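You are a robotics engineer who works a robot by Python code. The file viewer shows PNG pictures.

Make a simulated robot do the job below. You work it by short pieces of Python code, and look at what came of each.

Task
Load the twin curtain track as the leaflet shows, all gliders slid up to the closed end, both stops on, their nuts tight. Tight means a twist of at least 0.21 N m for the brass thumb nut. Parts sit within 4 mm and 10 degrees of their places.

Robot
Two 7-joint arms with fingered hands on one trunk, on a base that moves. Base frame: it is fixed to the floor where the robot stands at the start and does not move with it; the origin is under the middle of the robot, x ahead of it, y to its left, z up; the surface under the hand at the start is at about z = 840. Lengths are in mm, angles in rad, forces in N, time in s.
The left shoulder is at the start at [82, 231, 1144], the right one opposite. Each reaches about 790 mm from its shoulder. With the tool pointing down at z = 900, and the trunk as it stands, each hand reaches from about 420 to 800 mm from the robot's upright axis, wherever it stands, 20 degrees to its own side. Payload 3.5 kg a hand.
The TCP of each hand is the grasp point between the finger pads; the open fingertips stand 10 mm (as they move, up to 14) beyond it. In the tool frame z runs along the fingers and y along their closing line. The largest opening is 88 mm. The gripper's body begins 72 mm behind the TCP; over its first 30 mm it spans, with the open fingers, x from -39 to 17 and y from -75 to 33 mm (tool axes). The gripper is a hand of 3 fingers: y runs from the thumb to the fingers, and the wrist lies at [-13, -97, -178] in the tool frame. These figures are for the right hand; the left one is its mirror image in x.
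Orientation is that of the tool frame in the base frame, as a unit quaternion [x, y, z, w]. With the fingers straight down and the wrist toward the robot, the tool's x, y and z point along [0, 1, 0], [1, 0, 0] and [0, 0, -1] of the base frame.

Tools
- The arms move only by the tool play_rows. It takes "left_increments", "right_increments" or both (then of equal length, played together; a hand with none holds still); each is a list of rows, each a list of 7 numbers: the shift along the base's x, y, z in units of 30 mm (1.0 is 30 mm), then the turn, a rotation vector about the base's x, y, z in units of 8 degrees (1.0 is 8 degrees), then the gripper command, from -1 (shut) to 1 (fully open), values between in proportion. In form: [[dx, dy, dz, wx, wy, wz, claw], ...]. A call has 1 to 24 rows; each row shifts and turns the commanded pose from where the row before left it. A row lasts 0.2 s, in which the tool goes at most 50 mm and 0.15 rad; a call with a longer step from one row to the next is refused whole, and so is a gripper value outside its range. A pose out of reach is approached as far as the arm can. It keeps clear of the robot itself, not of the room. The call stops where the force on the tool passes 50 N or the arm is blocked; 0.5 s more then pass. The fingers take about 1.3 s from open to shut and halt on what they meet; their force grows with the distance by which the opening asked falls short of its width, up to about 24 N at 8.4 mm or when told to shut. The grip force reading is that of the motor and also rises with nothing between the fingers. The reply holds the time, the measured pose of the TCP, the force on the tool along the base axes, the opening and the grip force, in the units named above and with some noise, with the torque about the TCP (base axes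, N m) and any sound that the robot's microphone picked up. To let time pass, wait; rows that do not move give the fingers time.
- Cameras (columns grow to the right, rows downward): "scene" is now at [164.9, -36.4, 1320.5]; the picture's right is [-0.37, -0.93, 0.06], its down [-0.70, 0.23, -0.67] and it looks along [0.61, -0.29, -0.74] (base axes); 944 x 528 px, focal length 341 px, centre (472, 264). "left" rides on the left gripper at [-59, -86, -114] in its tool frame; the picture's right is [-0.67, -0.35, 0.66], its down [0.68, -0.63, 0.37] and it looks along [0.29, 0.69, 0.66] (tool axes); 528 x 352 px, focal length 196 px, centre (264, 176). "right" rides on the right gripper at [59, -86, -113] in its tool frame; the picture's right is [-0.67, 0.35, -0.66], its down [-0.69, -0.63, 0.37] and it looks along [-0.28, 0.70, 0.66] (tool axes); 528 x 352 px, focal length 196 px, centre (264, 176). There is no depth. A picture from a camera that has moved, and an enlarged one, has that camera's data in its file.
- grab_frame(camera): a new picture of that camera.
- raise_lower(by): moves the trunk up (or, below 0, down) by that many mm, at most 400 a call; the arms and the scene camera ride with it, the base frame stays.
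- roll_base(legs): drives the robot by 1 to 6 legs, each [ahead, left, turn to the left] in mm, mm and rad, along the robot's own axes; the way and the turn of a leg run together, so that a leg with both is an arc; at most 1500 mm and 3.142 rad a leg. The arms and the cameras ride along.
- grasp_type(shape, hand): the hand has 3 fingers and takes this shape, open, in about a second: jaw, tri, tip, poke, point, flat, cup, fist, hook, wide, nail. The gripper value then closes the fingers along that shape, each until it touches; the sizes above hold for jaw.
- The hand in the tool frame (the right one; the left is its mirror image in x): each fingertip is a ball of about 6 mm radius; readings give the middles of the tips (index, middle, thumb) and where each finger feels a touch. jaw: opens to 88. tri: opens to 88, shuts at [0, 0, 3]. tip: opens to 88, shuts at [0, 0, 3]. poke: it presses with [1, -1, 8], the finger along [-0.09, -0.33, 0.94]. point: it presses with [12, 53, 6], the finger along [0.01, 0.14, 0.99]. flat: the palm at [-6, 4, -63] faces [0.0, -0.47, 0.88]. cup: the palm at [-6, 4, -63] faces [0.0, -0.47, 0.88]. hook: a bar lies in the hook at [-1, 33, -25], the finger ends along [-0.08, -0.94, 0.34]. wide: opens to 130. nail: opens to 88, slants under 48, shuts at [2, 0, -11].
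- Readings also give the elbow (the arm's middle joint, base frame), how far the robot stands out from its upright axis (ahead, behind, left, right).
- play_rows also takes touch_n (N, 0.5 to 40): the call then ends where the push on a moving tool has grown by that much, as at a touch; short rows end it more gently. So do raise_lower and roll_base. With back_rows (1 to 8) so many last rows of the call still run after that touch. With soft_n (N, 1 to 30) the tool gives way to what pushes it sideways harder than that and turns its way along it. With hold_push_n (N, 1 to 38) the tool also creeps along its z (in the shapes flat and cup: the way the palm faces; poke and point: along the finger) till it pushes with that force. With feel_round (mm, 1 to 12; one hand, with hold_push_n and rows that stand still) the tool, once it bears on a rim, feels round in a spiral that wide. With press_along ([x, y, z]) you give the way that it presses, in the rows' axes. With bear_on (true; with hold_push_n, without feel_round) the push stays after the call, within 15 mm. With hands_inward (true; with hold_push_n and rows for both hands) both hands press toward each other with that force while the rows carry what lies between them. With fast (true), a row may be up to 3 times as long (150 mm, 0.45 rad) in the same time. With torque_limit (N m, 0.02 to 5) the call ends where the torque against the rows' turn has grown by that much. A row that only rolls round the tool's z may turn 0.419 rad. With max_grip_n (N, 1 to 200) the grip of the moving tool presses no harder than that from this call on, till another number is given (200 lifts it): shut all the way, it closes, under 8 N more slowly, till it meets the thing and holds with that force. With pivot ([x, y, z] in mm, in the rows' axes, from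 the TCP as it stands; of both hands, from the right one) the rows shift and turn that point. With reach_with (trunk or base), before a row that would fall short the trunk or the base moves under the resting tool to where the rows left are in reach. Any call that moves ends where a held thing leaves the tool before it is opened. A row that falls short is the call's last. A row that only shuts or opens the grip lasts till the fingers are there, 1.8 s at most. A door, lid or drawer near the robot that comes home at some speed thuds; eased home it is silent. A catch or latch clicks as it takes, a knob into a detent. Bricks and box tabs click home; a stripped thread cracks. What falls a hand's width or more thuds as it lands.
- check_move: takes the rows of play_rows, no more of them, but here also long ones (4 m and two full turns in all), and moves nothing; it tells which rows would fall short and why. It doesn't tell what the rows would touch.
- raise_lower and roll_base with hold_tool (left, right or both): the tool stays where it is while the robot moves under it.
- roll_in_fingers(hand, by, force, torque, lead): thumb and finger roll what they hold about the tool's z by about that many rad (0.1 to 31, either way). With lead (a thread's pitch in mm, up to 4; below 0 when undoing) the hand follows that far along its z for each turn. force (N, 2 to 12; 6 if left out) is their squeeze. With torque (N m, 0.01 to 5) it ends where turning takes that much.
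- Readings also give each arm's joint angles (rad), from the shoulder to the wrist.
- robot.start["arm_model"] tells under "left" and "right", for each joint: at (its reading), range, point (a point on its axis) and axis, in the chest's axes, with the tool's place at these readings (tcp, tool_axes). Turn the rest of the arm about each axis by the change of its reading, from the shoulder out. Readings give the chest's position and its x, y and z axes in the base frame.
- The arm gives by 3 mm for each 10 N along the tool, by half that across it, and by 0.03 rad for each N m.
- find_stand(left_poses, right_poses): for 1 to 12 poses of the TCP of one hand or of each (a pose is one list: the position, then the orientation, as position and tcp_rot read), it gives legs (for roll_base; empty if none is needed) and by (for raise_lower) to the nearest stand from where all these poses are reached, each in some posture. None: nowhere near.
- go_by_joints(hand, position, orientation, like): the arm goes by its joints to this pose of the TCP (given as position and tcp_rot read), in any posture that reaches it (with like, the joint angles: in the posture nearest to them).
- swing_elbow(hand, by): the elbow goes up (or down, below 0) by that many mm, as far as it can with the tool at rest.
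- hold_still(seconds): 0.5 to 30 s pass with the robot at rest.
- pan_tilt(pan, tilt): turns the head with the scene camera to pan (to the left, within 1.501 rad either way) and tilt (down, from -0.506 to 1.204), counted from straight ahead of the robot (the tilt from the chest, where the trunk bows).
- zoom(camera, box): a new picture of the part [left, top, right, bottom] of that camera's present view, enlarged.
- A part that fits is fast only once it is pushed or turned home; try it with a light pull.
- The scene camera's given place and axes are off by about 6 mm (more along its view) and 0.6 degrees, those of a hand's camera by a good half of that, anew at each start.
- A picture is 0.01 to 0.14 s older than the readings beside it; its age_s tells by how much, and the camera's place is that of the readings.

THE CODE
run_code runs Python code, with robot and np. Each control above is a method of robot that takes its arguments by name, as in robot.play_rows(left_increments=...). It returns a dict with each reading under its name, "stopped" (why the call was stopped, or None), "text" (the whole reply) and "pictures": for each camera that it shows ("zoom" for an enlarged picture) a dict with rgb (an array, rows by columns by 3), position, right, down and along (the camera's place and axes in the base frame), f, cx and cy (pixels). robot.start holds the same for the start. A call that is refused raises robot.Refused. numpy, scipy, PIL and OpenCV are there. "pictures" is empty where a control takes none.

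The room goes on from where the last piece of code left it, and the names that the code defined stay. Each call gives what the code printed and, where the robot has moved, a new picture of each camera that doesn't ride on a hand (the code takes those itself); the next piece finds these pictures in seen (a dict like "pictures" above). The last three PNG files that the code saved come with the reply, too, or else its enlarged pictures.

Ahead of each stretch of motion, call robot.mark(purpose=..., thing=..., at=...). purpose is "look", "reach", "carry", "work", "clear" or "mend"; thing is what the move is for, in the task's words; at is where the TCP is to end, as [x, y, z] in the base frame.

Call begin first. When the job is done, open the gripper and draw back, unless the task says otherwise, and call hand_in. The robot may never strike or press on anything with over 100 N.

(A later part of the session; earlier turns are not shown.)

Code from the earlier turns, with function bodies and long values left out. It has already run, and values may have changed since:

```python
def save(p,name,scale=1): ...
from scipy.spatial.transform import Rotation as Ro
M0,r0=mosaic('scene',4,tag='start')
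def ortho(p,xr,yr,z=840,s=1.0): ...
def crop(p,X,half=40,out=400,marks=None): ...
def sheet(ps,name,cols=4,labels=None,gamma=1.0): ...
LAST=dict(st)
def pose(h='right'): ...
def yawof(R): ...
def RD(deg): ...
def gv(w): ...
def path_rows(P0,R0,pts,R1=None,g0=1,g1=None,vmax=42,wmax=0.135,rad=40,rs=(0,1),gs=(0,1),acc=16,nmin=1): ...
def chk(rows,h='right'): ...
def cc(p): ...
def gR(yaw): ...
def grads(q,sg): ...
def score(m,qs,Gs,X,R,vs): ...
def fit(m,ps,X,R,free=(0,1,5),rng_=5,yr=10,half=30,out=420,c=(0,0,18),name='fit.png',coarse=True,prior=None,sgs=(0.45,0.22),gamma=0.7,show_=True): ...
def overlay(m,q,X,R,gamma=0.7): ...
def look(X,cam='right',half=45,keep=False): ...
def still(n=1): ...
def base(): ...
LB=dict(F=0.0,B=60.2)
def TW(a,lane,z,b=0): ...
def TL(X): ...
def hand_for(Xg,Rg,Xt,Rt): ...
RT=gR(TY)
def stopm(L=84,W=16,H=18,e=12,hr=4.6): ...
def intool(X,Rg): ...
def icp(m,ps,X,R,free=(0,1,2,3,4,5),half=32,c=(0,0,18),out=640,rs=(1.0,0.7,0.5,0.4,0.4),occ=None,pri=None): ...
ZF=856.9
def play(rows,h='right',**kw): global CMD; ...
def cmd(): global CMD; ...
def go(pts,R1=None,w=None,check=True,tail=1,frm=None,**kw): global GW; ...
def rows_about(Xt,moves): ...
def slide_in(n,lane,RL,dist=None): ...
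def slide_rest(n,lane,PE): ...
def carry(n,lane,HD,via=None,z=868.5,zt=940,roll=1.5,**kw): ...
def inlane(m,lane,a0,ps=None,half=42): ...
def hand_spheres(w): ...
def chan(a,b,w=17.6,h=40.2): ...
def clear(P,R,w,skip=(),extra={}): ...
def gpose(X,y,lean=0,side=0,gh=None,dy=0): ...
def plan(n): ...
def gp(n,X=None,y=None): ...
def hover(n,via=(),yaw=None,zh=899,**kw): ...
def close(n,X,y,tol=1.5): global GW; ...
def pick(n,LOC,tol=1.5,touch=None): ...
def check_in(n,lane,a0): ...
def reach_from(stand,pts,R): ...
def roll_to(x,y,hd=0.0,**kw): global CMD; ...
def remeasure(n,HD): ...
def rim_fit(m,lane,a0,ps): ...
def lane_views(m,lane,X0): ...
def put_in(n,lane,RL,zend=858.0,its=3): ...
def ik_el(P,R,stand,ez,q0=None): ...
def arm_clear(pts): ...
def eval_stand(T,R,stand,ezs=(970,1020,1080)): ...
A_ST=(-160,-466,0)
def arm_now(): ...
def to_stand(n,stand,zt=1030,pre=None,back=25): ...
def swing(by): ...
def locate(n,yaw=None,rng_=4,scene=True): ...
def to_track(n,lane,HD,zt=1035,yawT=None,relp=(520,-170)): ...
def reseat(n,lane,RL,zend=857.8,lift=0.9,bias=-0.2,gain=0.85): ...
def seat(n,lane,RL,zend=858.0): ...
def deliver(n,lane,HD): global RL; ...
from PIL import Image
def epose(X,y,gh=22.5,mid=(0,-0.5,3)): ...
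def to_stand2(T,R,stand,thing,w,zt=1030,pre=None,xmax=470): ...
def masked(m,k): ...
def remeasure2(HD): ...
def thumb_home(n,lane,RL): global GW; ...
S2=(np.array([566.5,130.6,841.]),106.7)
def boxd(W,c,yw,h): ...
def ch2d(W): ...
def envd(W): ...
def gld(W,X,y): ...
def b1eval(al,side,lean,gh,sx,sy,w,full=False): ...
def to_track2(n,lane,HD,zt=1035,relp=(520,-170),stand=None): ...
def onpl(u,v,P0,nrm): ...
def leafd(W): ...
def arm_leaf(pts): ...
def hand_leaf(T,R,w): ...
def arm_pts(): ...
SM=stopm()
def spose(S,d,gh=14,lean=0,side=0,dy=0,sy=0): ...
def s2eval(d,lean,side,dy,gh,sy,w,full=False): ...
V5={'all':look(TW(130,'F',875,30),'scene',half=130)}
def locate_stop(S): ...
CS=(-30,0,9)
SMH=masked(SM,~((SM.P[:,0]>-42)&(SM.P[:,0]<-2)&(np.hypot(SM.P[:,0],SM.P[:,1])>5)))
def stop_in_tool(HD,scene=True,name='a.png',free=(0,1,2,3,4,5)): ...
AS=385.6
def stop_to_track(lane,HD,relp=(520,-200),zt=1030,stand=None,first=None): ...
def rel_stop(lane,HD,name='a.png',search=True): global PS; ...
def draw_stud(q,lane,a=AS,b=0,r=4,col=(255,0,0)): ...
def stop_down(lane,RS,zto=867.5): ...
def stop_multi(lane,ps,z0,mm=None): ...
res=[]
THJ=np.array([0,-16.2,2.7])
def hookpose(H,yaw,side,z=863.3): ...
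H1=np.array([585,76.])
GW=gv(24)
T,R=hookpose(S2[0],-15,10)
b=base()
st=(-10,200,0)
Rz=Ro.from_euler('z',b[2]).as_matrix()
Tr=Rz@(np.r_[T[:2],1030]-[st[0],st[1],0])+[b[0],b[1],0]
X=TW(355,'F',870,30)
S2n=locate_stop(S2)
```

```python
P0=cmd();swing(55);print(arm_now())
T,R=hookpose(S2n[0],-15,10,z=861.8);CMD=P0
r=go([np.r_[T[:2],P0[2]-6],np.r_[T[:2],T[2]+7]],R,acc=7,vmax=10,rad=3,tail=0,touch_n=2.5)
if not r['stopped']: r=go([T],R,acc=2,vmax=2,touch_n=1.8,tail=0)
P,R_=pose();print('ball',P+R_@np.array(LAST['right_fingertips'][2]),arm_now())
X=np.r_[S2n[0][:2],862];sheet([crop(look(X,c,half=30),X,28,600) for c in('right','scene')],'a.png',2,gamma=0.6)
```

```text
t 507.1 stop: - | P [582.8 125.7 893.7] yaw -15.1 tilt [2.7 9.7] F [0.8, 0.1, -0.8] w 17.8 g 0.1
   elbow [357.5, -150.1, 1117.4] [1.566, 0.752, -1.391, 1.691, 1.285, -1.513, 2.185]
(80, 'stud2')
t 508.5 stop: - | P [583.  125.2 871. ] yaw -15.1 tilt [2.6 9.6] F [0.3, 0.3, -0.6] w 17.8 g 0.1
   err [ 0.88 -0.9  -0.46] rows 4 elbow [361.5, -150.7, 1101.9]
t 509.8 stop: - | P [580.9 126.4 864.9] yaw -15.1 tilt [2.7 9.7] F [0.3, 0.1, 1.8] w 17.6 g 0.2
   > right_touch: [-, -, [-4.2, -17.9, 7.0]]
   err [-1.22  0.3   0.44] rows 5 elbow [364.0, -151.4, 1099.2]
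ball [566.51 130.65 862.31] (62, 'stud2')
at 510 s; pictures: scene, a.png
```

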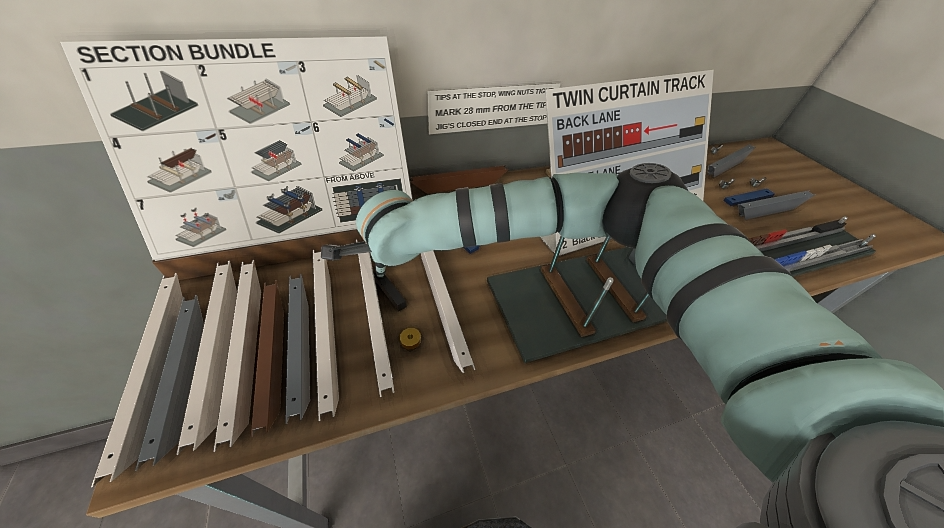

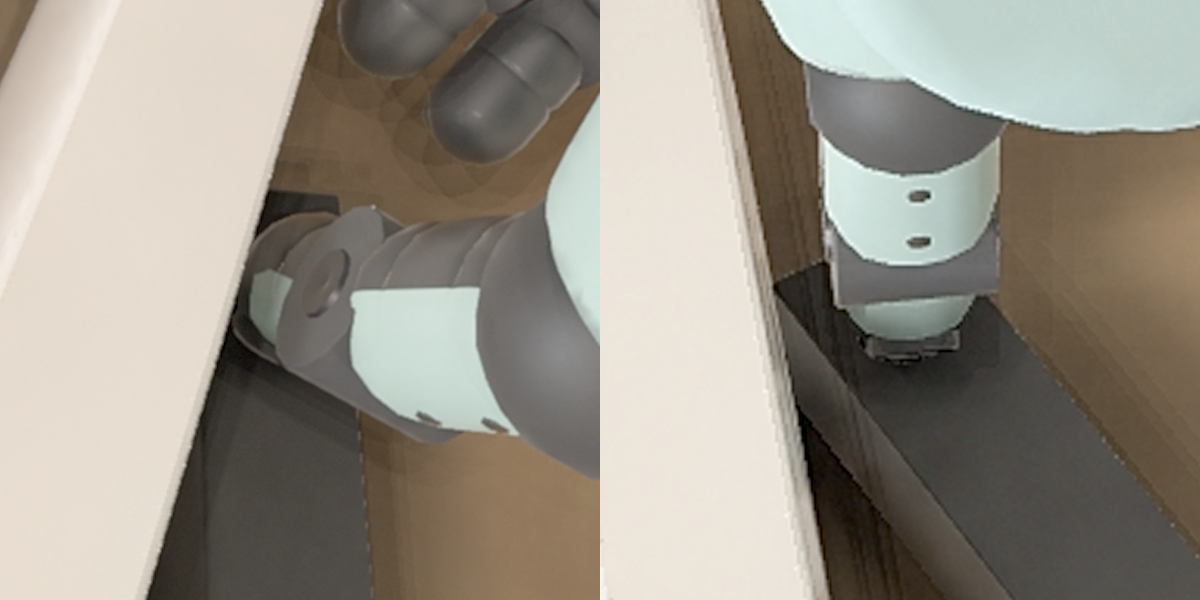

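```python
P=cmd();R=pose()[1];B0=np.r_[S2n[0][:2],862.0];B1=np.r_[H1,862.2];Re=RD(54)
robot.mark(purpose='work',thing='draw the black stop clear of the channel',at=(B1-Re@THJ).tolist())
rv=Ro.from_matrix(Re@R.T).as_rotvec();N=13;k=np.arange(N)+0.5;w=np.minimum(1,np.minimum(k,N-k)/2);u=np.cumsum(w)/w.sum();rows=[];Pp=B0-R@THJ;up=0;mc=[]
for i,ui in enumerate(u):
    ur=np.clip((i+1-2)/(N-2),0,1);Ri=Ro.from_rotvec(rv*ur).as_matrix()@R;Pi=B0+(B1-B0)*ui-Ri@THJ
    rows.append([*((Pi-Pp)/30),*(np.degrees(rv*(ur-up))/8),GW]);Pp=Pi;up=ur;mc.append(clear(Pi,Ri,18,skip=('table',))[:2])
print(mc);tx=chk(rows);assert 'every row is in reach' in tx,tx
r=play(rows,touch_n=6);print(arm_now())
X=np.array([562,92,850.]);sheet([crop(look(X,c,half=65),X,60,600) for c in('right','scene')],'a.png',2,gamma=0.6)
```

```text
[(5.1, 'ch2'), (8.7, 'ch2'), (12.9, 'ch2'), (14.3, 'ch2'), (15.8, 'ch2'), (16.8, 'ch2'), (16.9, 'ch2'), (17.2, 'ch2'), (17.5, 'ch2'), (18.0, 'ch2'), (16.3, 'ch1'), (12.6, 'ch1'), (11.3, 'ch1')]
t 512.9 stop: - | P [594.2  89.2 865.8] yaw 54.0 tilt [-0.  -0.1] F [0.1, -0.6, 0.4] w 18.1 g 0.3
   > right_touch: [-, -, [-0.4, -15.4, 8.5]]
(59, 'stud2')
at 513 s; pictures: scene, a.png
```

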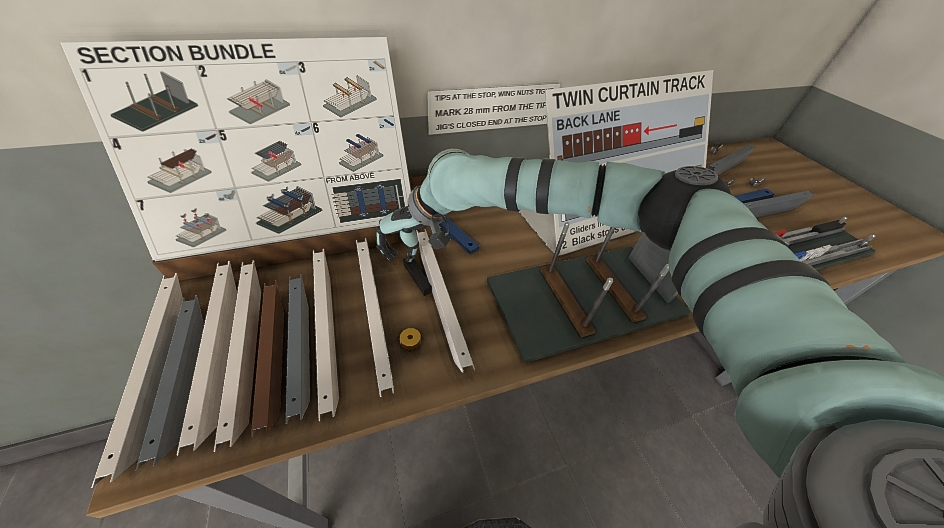

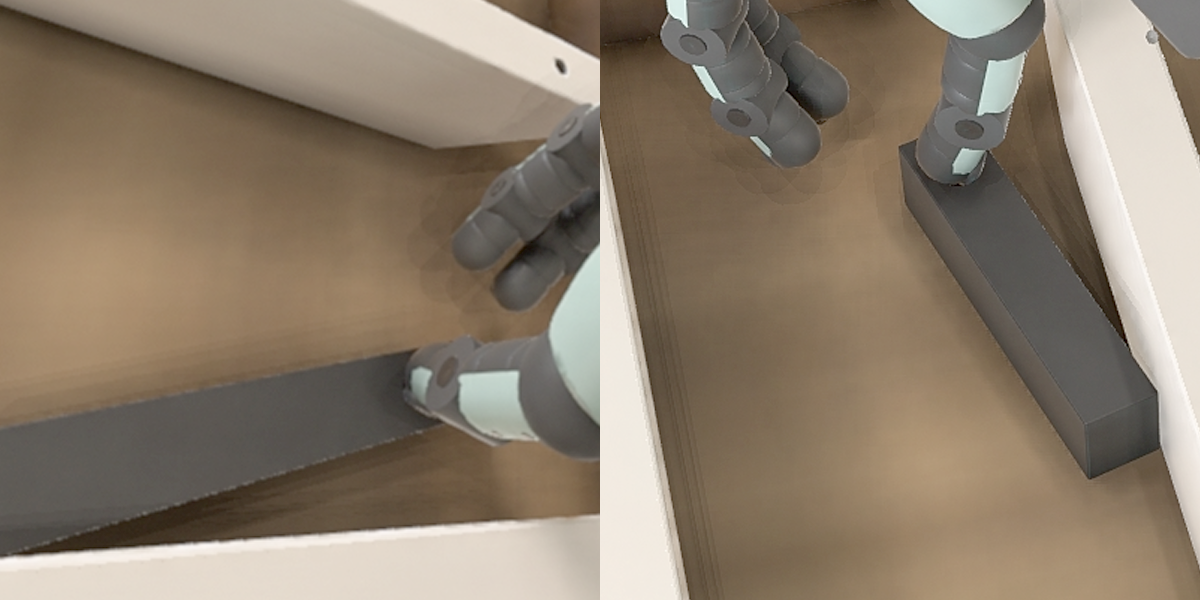

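```python
ps=[look([552,70,850.],'right',half=60),look([552,70,850.],'scene',half=55)]
SM2=masked(SM,SM.P[:,0]<-8)
X,R,sc,o=fit(SM2,ps,np.array([585,76,841.]),gR(101),rng_=4,yr=10,half=52,c=CS,show_=False,out=600);print(X,yawof(R),sc,'far corner',X+R@[-72,-8,0]);S2b=(X,yawof(R))
# channel 1 now and earlier
pn=look([490,45,881.],'scene',half=120);q0=cc(M0)
a=ortho(pn,(330,650),(15,75),z=881.2,s=3);b_=ortho(q0,(330,650),(15,75),z=881.2,s=3)
Image.fromarray(np.hstack([a,b_])).save('b.png');sheet(o,'a.png',2)
```

```text
[585.52  73.44 841.  ] 100.60638048213268 0.37469959719423884 far corner [516.23  52.32 841.  ]
at 513 s; pictures: b.png, a.png
```

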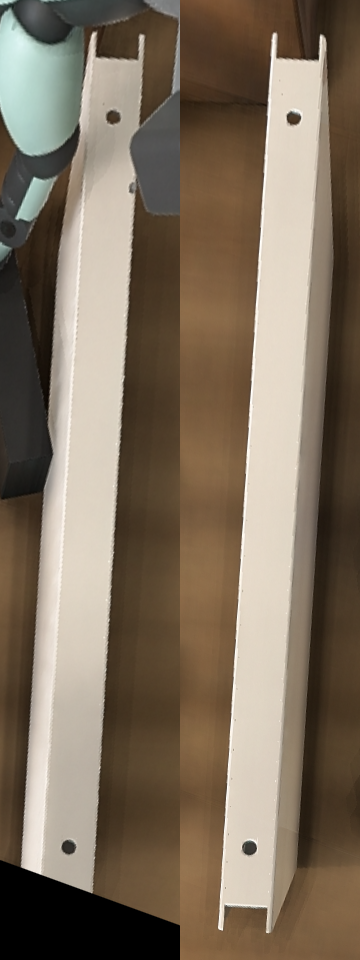

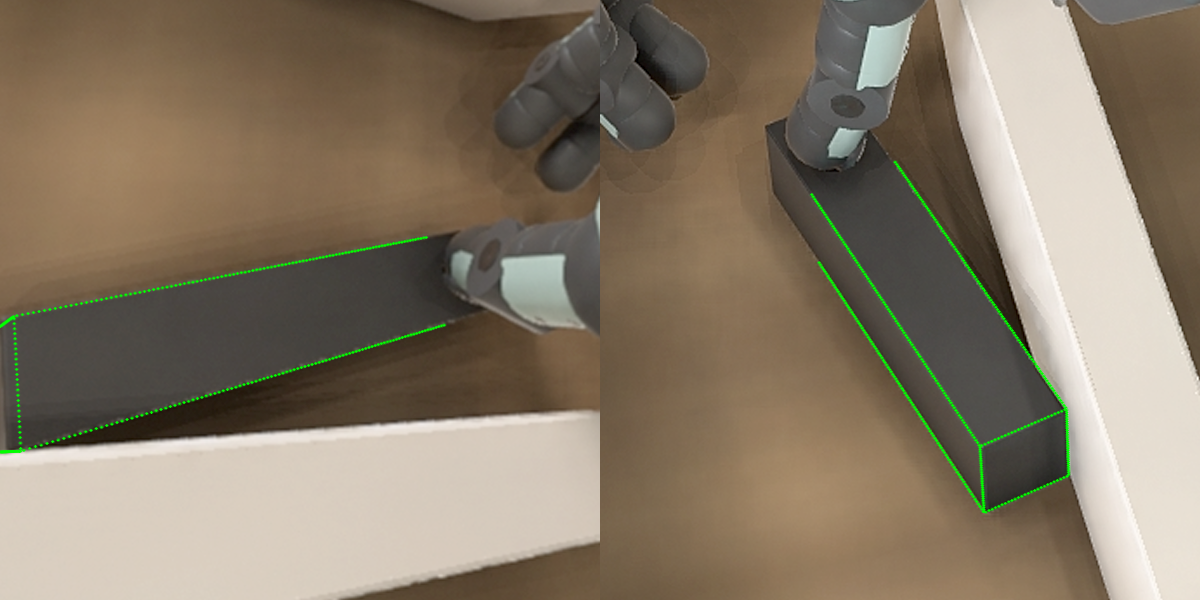

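```python
P=cmd();robot.mark(purpose='mend',thing='slide the black stop to the middle between the channels',at=(P+[0,23,0]).tolist())
r=go([P+[0,0.5,-0.5],P+[0,23,-0.5]],None,acc=3,vmax=5,rad=0.4,touch_n=6,tail=0)
ps=[look([552,92,850.],'right',half=60),look([552,92,850.],'scene',half=55)]
X,R,sc,o=fit(SM2,ps,S2b[0]+[0,21,0],gR(104),rng_=4,yr=12,half=52,c=CS,show_=False,out=600);print(X,yawof(R),sc,'far corner',X+R@[-72,-8,0]);S2c=(X,yawof(R));sheet(o,'a.png',2)
for d in (25,30,34):
  for dy in (0,-8):
    T,R=spose(S2c,d,gh=13,dy=dy);print(d,dy,T,clear(T,R,24,skip=('table','ch2')),clear(T,R,24,skip=('table','ch1')),eval_stand(T,R,(*base()[:2],0),ezs=(1060,1100)))
```

```text
t 514.5 stop: - | P [593.5 110.9 865.5] yaw 54.0 tilt [-0.1 -0.1] F [0.2, -1.7, 3.9] w 16.4 g 0.0
   > right_touch: [[9.9, 30.3, -15.7], -, [1.7, -16.1, 6.7]]
   err [-1.03 -1.23  1.32] rows 7 elbow [349.5, -175.7, 1100.3]
[584.59  94.72 841.  ] 106.13383674230947 0.30594002897556527 far corner [517.65  67.03 841.  ]
25 0 [558.73  87.66 857.  ] (1.2, 'ch1', 52) (7.9, 'ch2', 34) ez1060: e0 m0.44 q4 1.1 (23, 'stud2') | ez1099: e0 m0.22 q4 1.1 (63, 'stud2')
25 -8 [558.73  87.91 857.  ] (0.4, 'ch1', 52) (8.1, 'ch2', 34) ez1060: e0 m0.52 q4 1.2 (24, 'stud2') | ez1100: e0 m0.32 q4 1.2 (62, 'stud2')
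30 0 [553.93  86.27 857.  ] (-0.3, 'ch1', 52) (9.6, 'ch2', 34) ez1060: e0 m0.45 q4 1.1 (24, 'stud2') | ez1099: e0 m0.23 q4 1.1 (63, 'stud2')
30 -8 [553.93  86.52 857.  ] (-1.1, 'ch1', 52) (9.7, 'ch2', 34) ez1060: e0 m0.53 q4 1.2 (25, 'stud2') | ez1100: e0 m0.33 q4 1.2 (61, 'stud2')
34 0 [550.09  85.16 857.  ] (-1.5, 'ch1', 51) (10.9, 'ch2', 34) ez1060: e0 m0.45 q4 1.2 (24, 'stud2') | ez1100: e0 m0.25 q4 1.2 (63, 'stud2')
34 -8 [550.09  85.41 857.  ] (-2.4, 'ch1', 51) (11.1, 'ch2', 34) ez1060: e0 m0.53 q4 1.2 (25, 'stud2') | ez1099: e0 m0.35 q4 1.2 (60, 'stud2')
at 515 s; pictures: scene, a.png
```

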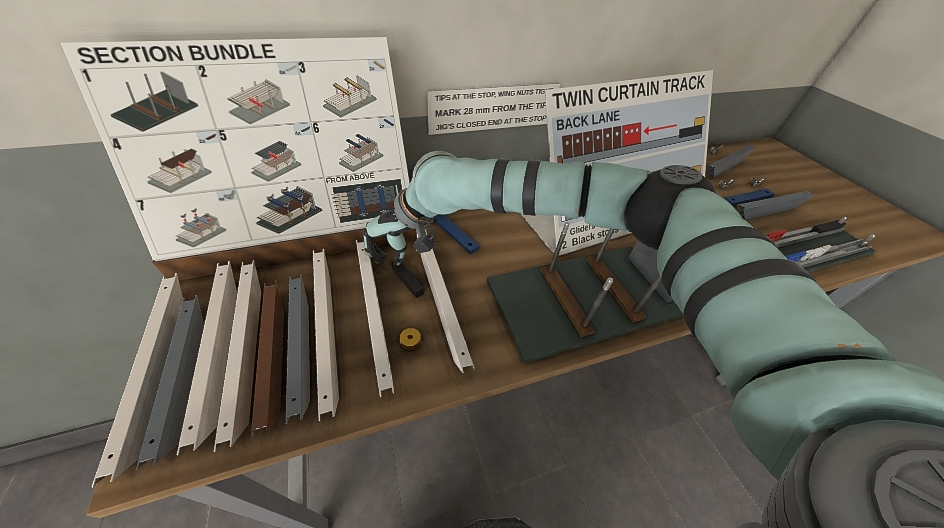

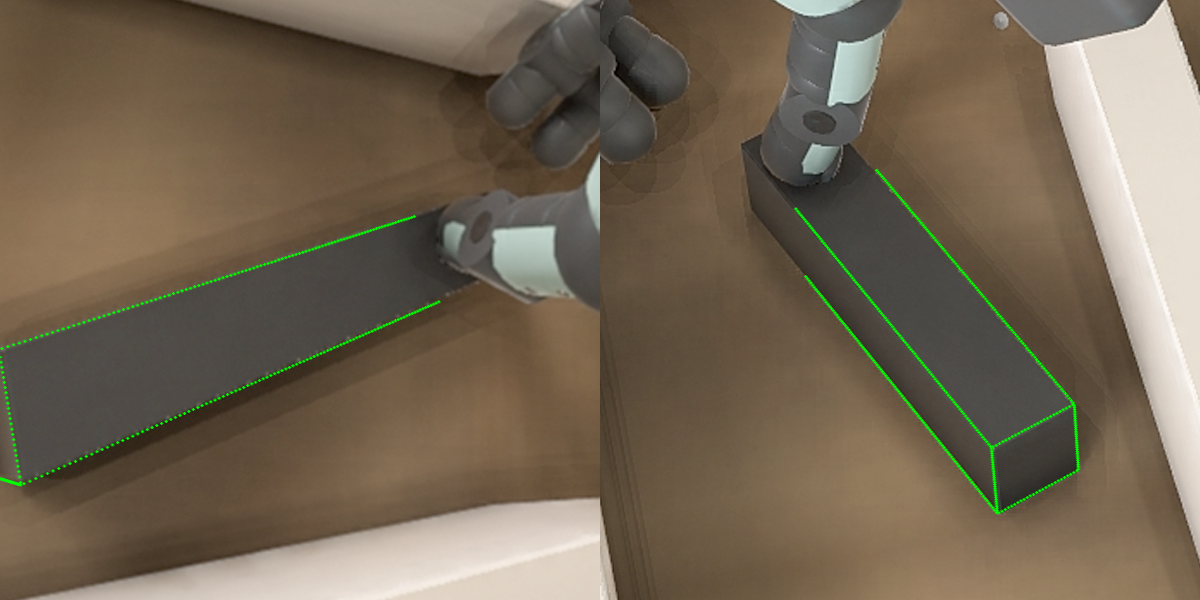

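```python
pn=look([490,155,881.],'scene',half=130)
a=ortho(pn,(330,660),(125,185),z=881.2,s=3);b_=ortho(q0,(330,660),(125,185),z=881.2,s=3)
Image.fromarray(np.hstack([a,b_])).save('b.png')
def path_clear(pts,R1,w0,w1,**pk):
    P=cmd();R=pose()[1];rows=path_rows(P,R,pts,R1,g0=gv(w0),g1=gv(w1),**pk);out=[]
    for r_ in rows:
        P=P+30*np.array(r_[:3]);R=Ro.from_rotvec(np.radians(8*np.array(r_[3:6]))).as_matrix()@R;w=(r_[6]+1)*44
        S=hand_spheres(w);W=P+S[:,:3]@R.T;out.append((clear(P,R,w,skip=('table',))[:2],round(float((boxd(W,S2c[0]+gR(S2c[1])@CS,S2c[1]-90,[42,8,9])-S[:,3]).min()),1)))
    return out
T,R=spose(S2c,29,gh=13.5,lean=-4,sy=1.0);print(T,clear(T,R,22,skip=('table','ch2')),clear(T,R,22,skip=('table','ch1')))
P=cmd();pts=[P+[0,-1,9],np.r_[T[:2],879]]
print(path_clear(pts,R,18,22,rad=6,rs=(0.2,1),vmax=14,acc=5))
```

```text
[554.55  87.7  857.4 ] (3.8, 'ch1', 51) (6.7, 'ch2', 34)
[((-3.8, 'ch2'), -4.0), ((-2.1, 'ch2'), -0.9), ((1.2, 'ch2'), 3.5), ((4.0, 'ch2'), 5.0), ((6.3, 'ch2'), 5.9), ((8.6, 'ch2'), 6.8), ((11.0, 'ch2'), 7.7), ((12.3, 'ch2'), 8.9), ((13.8, 'ch2'), 10.3), ((12.0, 'ch1'), 11.7), ((11.0, 'ch1'), 12.3), ((10.6, 'ch1'), 12.3)]
at 515 s; pictures: b.png
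```

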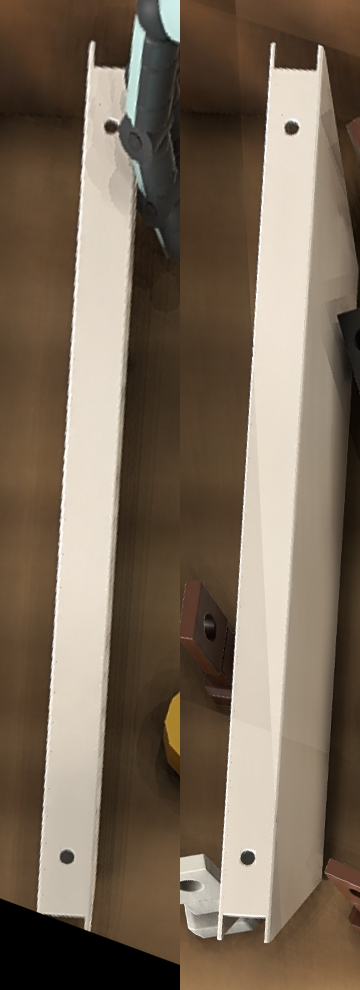

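```python
robot.mark(purpose='reach',thing='second black stop',at=T.tolist())
go(pts,R,w=22,rad=6,rs=(0.2,1),vmax=14,acc=5,tail=0);print(arm_now(),LAST['right_joint angles'])
S2d=locate_stop(S2c);print(S2d)
```

```text
t 517.4 stop: - | P [555.8  88.8 880.4] yaw 106.3 tilt [ 1.1 -3.9] F [0.2, -0.3, -0.1] w 19.2 g 0.1
   err [1.25 1.1  1.4 ] rows 12 elbow [357.2, -156.3, 1083.8]
(48, 'stud2') [1.435, 0.731, -1.157, 1.187, 2.416, -1.538, -0.768]
hand [582.62  98.48 841.  ] from cmd [584.12  97.51 841.  ] 107.0 0.28 scene [584.03  96.54 841.  ] 107.2 0.33
(array([583.59,  97.51, 841.  ]), np.float64(107.02923205029548))
at 517 s; pictures: scene, a.png
```

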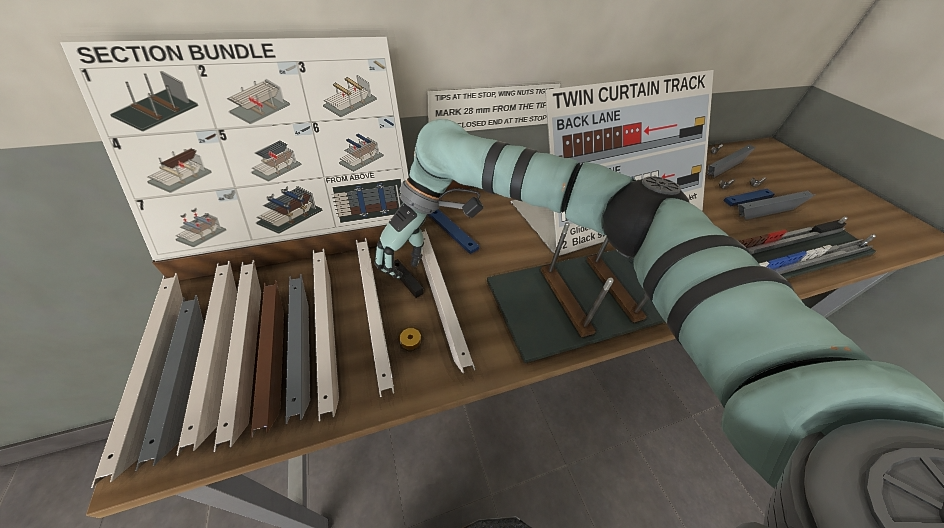

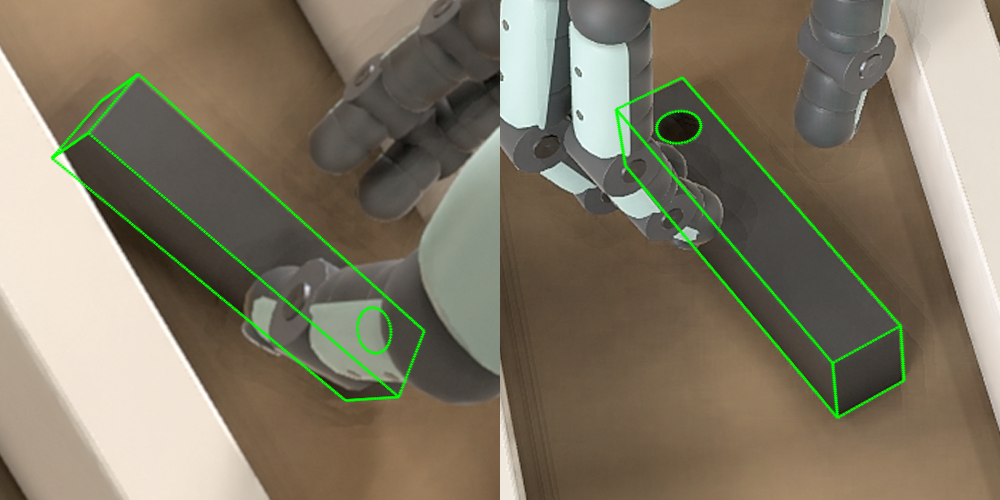

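```python
S2e=(np.array([583.7,97.2,841.]),107.0);T,R=spose(S2e,32,gh=13.3,lean=-3,sy=0.3);print(T,clear(T,R,23,skip=('table','ch2')),clear(T,R,23,skip=('table','ch1')))
P=cmd();r=go([np.r_[T[:2],P[2]-5],T],R,w=25,acc=4,vmax=8,rad=3,rs=(0,0.5),gs=(0,0.2),touch_n=2.5);print(arm_now())
if not r['stopped']:
    P,R=pose();HD=(R.T@(S2e[0]-P),R.T@gR(S2e[1]));print(HD[0])
    GW=-1.0;play(still(1),max_grip_n=10);HD1=stop_in_tool(HD)
```

```text
[551.13  88.14 857.26] (3.4, 'ch1', 51) (6.7, 'ch2', 34)
t 518.9 stop: - | P [551.   87.6 857.1] yaw 106.7 tilt [ 0.9 -3. ] F [0.3, -0.2, -0.9] w 22.1 g 0.1
   err [-0.13 -0.54 -0.16] rows 5 elbow [354.4, -161.6, 1069.7]
(34, 'stud2')
[-34.08   0.69  16.09]
t 520.1 stop: - | P [551.   87.6 857.1] yaw 106.7 tilt [ 0.9 -3. ] F [0.2, 0.3, -0.5] w 9.8 g 10.1
   > right_mean force: [-0.03, 0.27, 0.3]
   > right_touch: [[5.1, 8.8, 2.5], [-9.1, 7.6, 4.0], [-0.6, -7.9, 3.4]]
stop in tool [-35.15  -1.05  17.16] [-0.9   0.38 -2.55] score 0.29
at 520 s; pictures: scene, a.png
```

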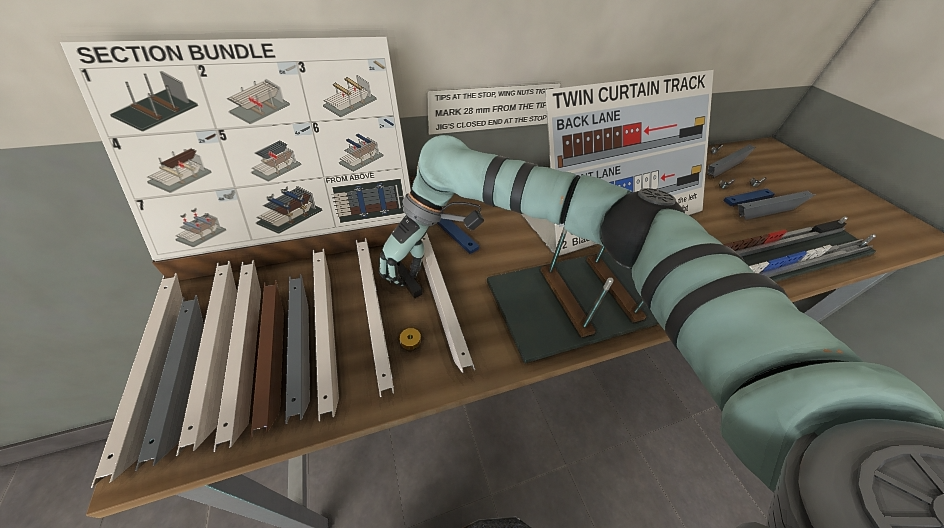

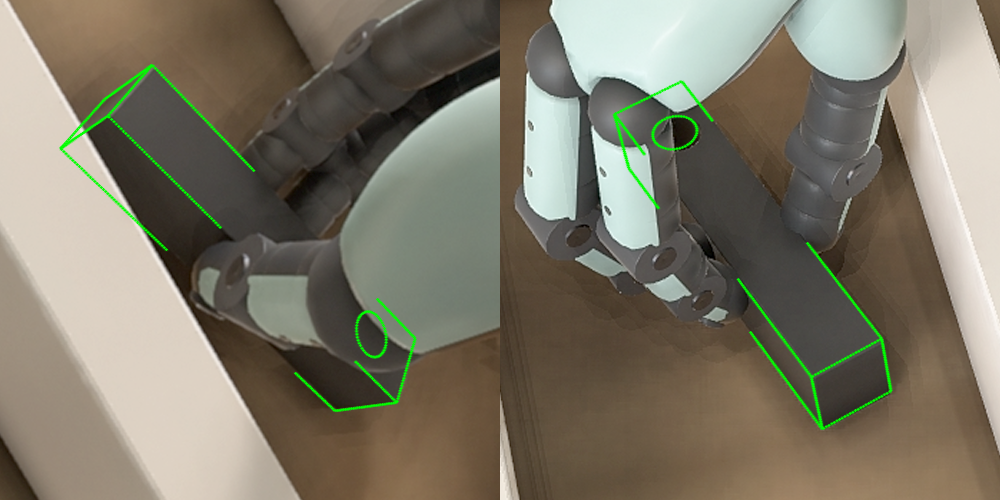

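```python
V5['n1']=look([432.4,113,850.],'scene',half=45)
lane='F';Th,Rh=hand_for(TW(AS,lane,ZF),RT,*HD1)
robot.mark(purpose='carry',thing='black stop to the front lane',at=Th.tolist())
P=cmd();b=base();Rz=Ro.from_euler('z',b[2]).as_matrix();Tr=Rz@[490,-200,1030]+[b[0],b[1],0]
go([np.r_[P[:2],1015],Tr],Rz@Rh,rad=55,rs=(0.26,1),tail=0,acc=10,wmax=0.145)
roll_to(*A_ST);HD2=stop_in_tool(HD1,name='b.png')
Th,Rh=hand_for(TW(AS,lane,894.0),RT,*HD2)
go([np.r_[Th[:2],950],Th],Rh,rad=40,vmax=36,acc=8,rs=(0,0.7),tail=1)
RS=rel_stop(lane,HD2)
```

```text
t 525.0 stop: - | P [ 483.   -21.5 1029.8] yaw -0.8 tilt [ 1.  -0.6] F [0.5, -0.1, -0.5] w 9.6 g 10.5
   > right_touch: [[5.1, 8.0, 2.9], [-9.3, 8.1, 3.9], [-1.1, -8.5, 2.9]]
   err [ 1.81 -0.45 -0.2 ] rows 22 elbow [240.8, -283.9, 1233.7]
t 528.8 stop: - | P [ 327.  -667.6 1029.2] yaw -0.4 tilt [ 0.9 -0.7] F [-0.1, 0.1, 0.6] w 8.9 g 10.7
   > right_touch: [[5.5, 8.2, 2.9], [-8.8, 8.2, 4.4], [-0.9, -8.5, 2.9]]
   base [-163.3, -464.2, -0.003] elbow [88.9, -930.2, 1236.2] out [533.0, 243.0, 579.0, 533.0]
stop in tool [-34.53   0.62  16.97] [0.4 2.3 0.8] score 0.29
t 532.1 stop: - | P [ 326.1 -829.5  908.1] yaw -4.5 tilt [-0.6 -2.4] F [1.0, -0.1, -0.7] w 10.6 g 10.1
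   > right_touch: [[5.8, 8.3, 3.5], [-10.1, 7.1, 2.6], [-0.2, -7.8, 3.1]]
   err [ 0.66  0.45 -1.47] rows 11 elbow [8.8, -981.0, 1195.4]
lane shift hand [0.19 0.87] scene [0.21 0.17] | hole da,b,z [ -1.29  -2.64 894.75] rot [-0.3  -1.59 -5.25] score 0.31 rms 0.11
    in tool [-33.84  -2.55  14.82] [ 0.02  0.87 -4.24]
at 532 s; pictures: scene, b.png, a.png
```

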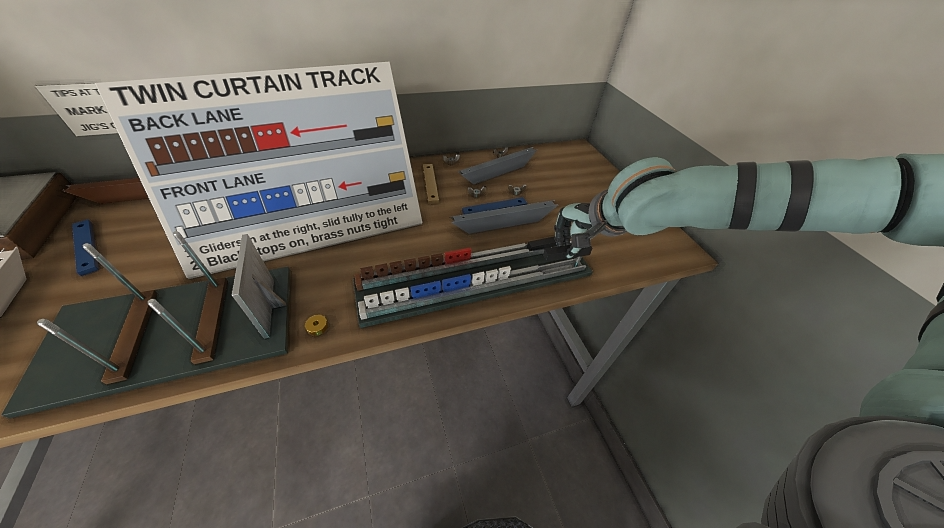

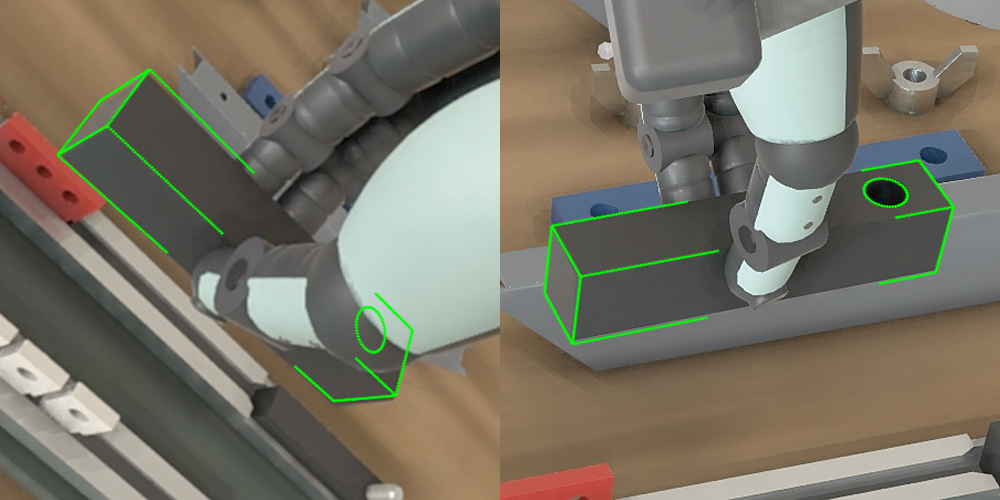

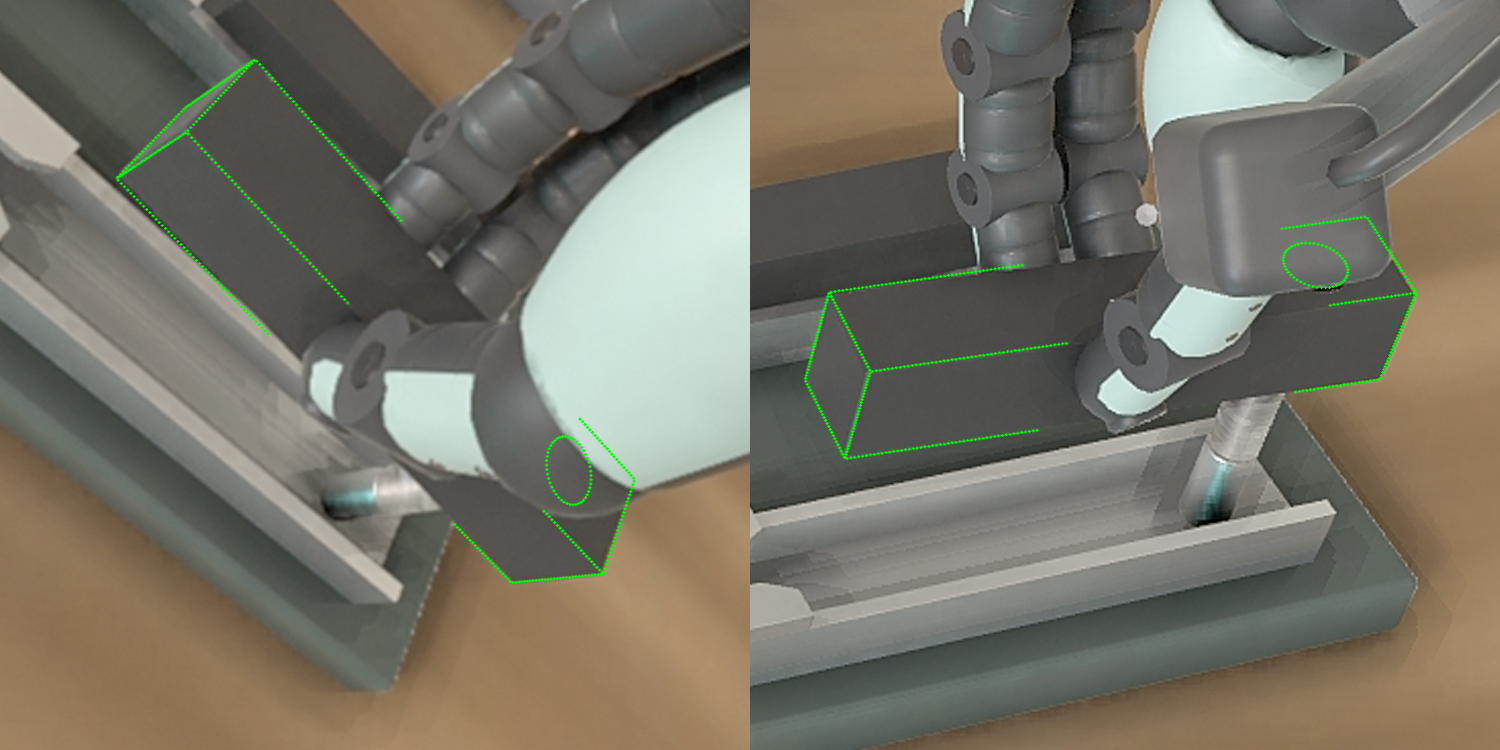

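```python
Xt,Rt,L,rv=RS;dz=892.3-L[2]
r=play(rows_about(Xt,[([-L[0]*0.5,-L[1]*0.5,dz/2],-rv*0.5)]*2)+still(1),touch_n=3)
RS=rel_stop(lane,(Xt,Rt))
```

```text
t 532.9 stop: - | P [ 324.8 -831.4  908.3] yaw 1.0 tilt [ 0.1 -0.7] F [-0.4, -0.4, 0.1] w 11.0 g 10.3
   > right_touch: [[5.6, 7.8, 2.5], [-9.1, 7.6, 3.0], [-0.1, -7.4, 2.0]]
lane shift hand [ 0.33 -0.58] scene [0.33 0.07] | hole da,b,z [  0.91   2.35 893.16] rot [6.85 0.21 2.82] score 0.32 rms 0.10
    in tool [-34.54   0.22  15.59] [ 6.77  0.67 -1.64]
at 533 s; pictures: scene, a.png
```

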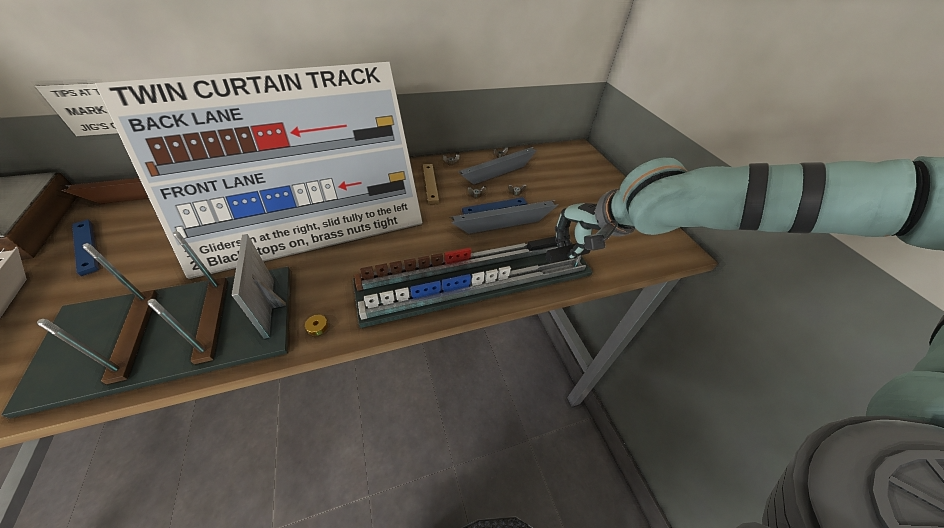

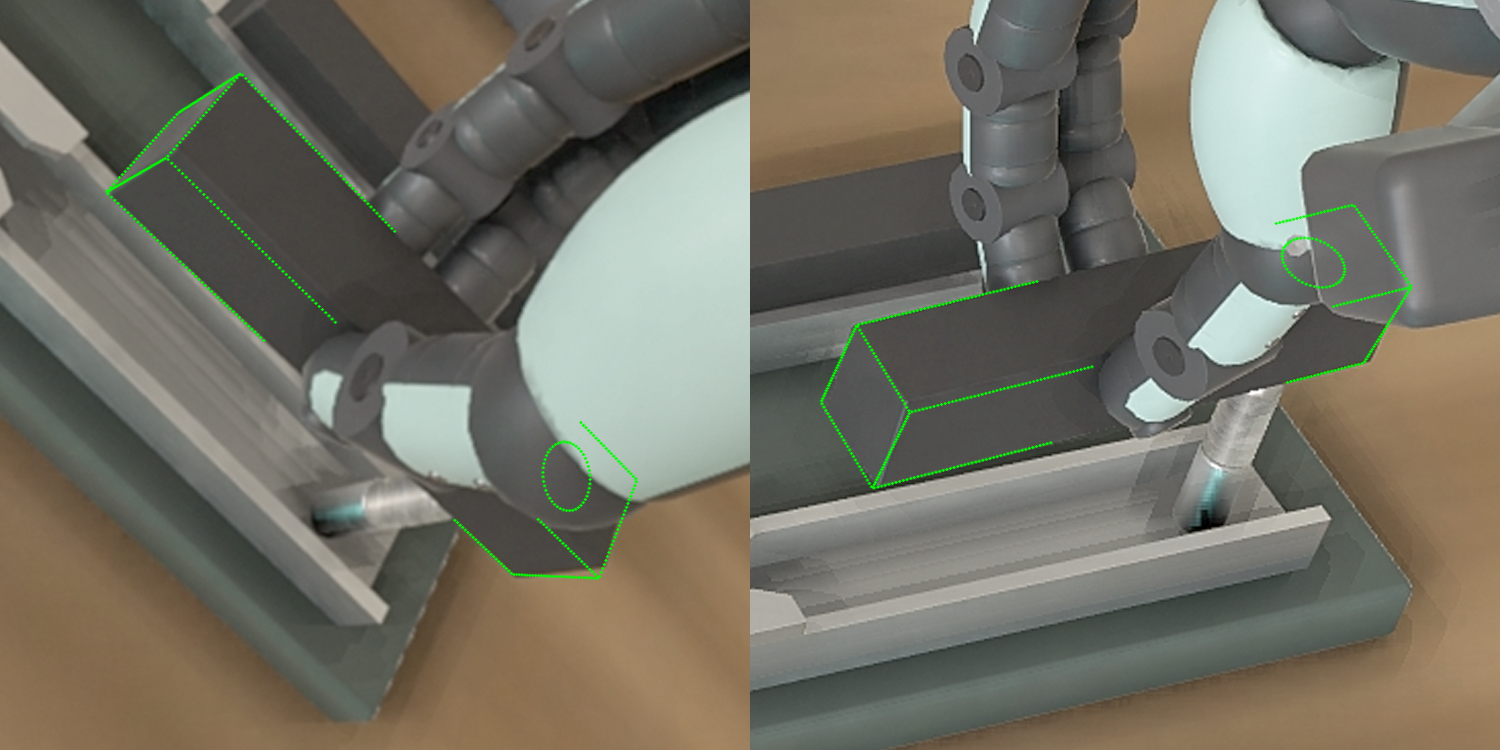

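```python
def boost(p):
    q=dict(p);a=np.asarray(p['rgb']).astype(np.float32);a=np.clip(a,0,255);q['rgb']=np.interp(a,[0,25,85,255],[0,8,190,255]).astype(np.uint8);return q
def stop_multi(lane,ps,L0,rv0,mm=None,db=(-1.2,0,1.2),dyw=(-1.7,0,1.7)):
    mm=mm or SMH;res=[];ps=[boost(p) for p in ps]
    for b in db:
      for yw in dyw:
        for dz in (-1,1):
            R0=RT@Ro.from_rotvec(np.radians([rv0[0],rv0[1],rv0[2]+yw])).as_matrix()
            X,Rg,rms,ov=icp(mm,ps,TW(AS+L0[0],lane,L0[2]+dz,L0[1]+b),R0,half=52,c=CS,rs=(1.3,1.0,0.7,0.5,0.4));qs=[crop(p_,X+Rg@CS,52,700) for p_ in ps]
            sc=score(mm,qs,[grads(q,1.4) for q in qs],X,Rg,[mm.vis(Rg.T@(q['position']-X)) for q in qs]);res.append((sc,X,Rg))
    res.sort(key=lambda r:-r[0])
    for sc,X,Rg in res[:5]: print('%.3f'%sc,TL(X)-[AS,LB[lane],0],np.degrees(Ro.from_matrix(RT.T@Rg).as_rotvec()),'far end',TL(X+Rg@[-72,0,0])-[0,LB[lane],0])
    sc,X,Rg=res[0];sheet([overlay(mm,crop(p,X+Rg@[-25,0,0],55,750),X,Rg,gamma=1) for p in ps],'a.png',2)
    return (*intool(X,Rg),TL(X)-[AS,LB[lane],0],np.degrees(Ro.from_matrix(RT.T@Rg).as_rotvec()))
RS=stop_multi(lane,PS,[0.5,1,893.3],[0,0,1.8])
```

```text
0.694 [  1.07   1.33 891.98] [-3.43  0.46  3.41] far end [314.8   -2.93 892.69]
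0.694 [  1.12   1.63 892.46] [-2.88  0.06  3.56] far end [314.86  -2.83 892.65]
0.694 [  1.06   1.29 891.92] [-3.5   0.51  3.39] far end [314.79  -2.94 892.69]
0.693 [  1.08   1.33 891.94] [-3.45  0.48  3.39] far end [314.81  -2.92 892.67]
0.691 [  1.09   1.37 892.06] [-3.39  0.37  3.41] far end [314.82  -2.9  892.64]
    in tool [-34.6   -0.81  16.76] [-3.49  1.32 -0.99]
at 533 s; pictures: a.png
```

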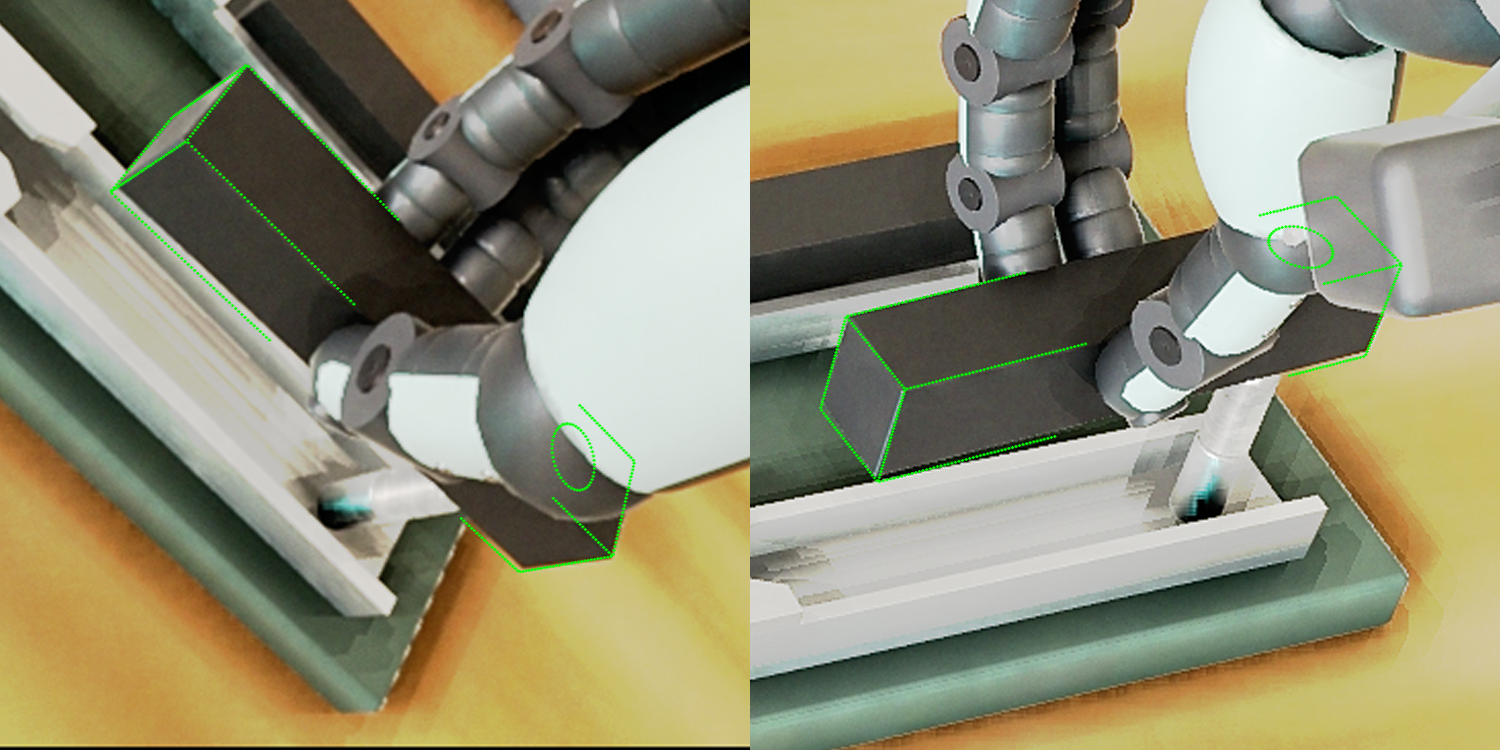

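```python
def smh(W,H,L=84):
    m=stopm(L=L,W=W,H=H);return masked(m,~((m.P[:,0]>-42)&(m.P[:,0]<-2)&(np.hypot(m.P[:,0],m.P[:,1])>5)))
psb=[boost(p) for p in PS];out=[]
for W in (15,15.5,16):
  for H in (16,16.5,17,17.5,18):
    mm=smh(W,H);best=None
    for ro in (-3,0):
        X,Rg,rms,ov=icp(mm,psb,TW(AS+1,lane,892.3+18-H,1.5),RT@Ro.from_rotvec(np.radians([ro,0.3,3.3])).as_matrix(),half=52,c=CS,rs=(1.3,1.0,0.7,0.5,0.4));qs=[crop(p_,X+Rg@CS,52,700) for p_ in psb]
        sc=score(mm,qs,[grads(q,1.4) for q in qs],X,Rg,[mm.vis(Rg.T@(q['position']-X)) for q in qs])
        if best is None or sc>best[0]:best=(sc,X,Rg,rms)
    sc,X,Rg,rms=best;print(W,H,'%.3f %.3f'%(sc,rms),TL(X)-[AS,LB[lane],0],np.degrees(Ro.from_matrix(RT.T@Rg).as_rotvec()));out.append((sc,W,H,X,Rg))
sc,W,H,X,Rg=max(out,key=lambda r:r[0]);sheet([overlay(smh(W,H),crop(p,X+Rg@[-25,0,0],55,750),X,Rg,gamma=1) for p in psb],'a.png',2)
```

```text
15 16 0.602 0.106 [  0.63   0.47 894.11] [-3.34  0.81  3.26]
15 16.5 0.639 0.110 [  0.61   0.67 894.04] [-2.09  0.8   3.27]
15 17 0.714 0.112 [  0.62   0.98 893.7 ] [-0.92  0.73  3.14]
15 17.5 0.777 0.089 [  0.74   1.29 893.21] [-0.05  0.51  2.93]
15 18 0.818 0.097 [  0.88   1.55 892.83] [0.51 0.33 2.92]
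15.5 16 0.729 0.118 [  0.53   0.7  894.24] [-2.75  1.04  3.26]
15.5 16.5 0.762 0.093 [  0.66   1.   893.9 ] [-2.1   0.8   3.27]
15.5 17 0.793 0.104 [  0.92   1.45 893.19] [-1.45  0.71  3.24]
15.5 17.5 0.822 0.106 [  0.98   1.55 892.81] [-1.44  0.55  3.32]
15.5 18 0.757 0.106 [  1.05   1.62 892.71] [-1.    0.27  3.33]
16 16 0.747 0.096 [  0.86   1.14 893.85] [-3.61  0.71  3.29]
16 16.5 0.791 0.114 [  1.     1.36 893.35] [-3.41  0.51  3.29]
16 17 0.774 0.101 [  1.     1.41 893.02] [-3.32  0.42  3.39]
16 17.5 0.713 0.118 [  1.08   1.64 892.65] [-3.05  0.25  3.53]
16 18 0.694 0.105 [  1.07   1.33 891.98] [-3.42  0.46  3.4 ]
at 533 s; pictures: a.png
```

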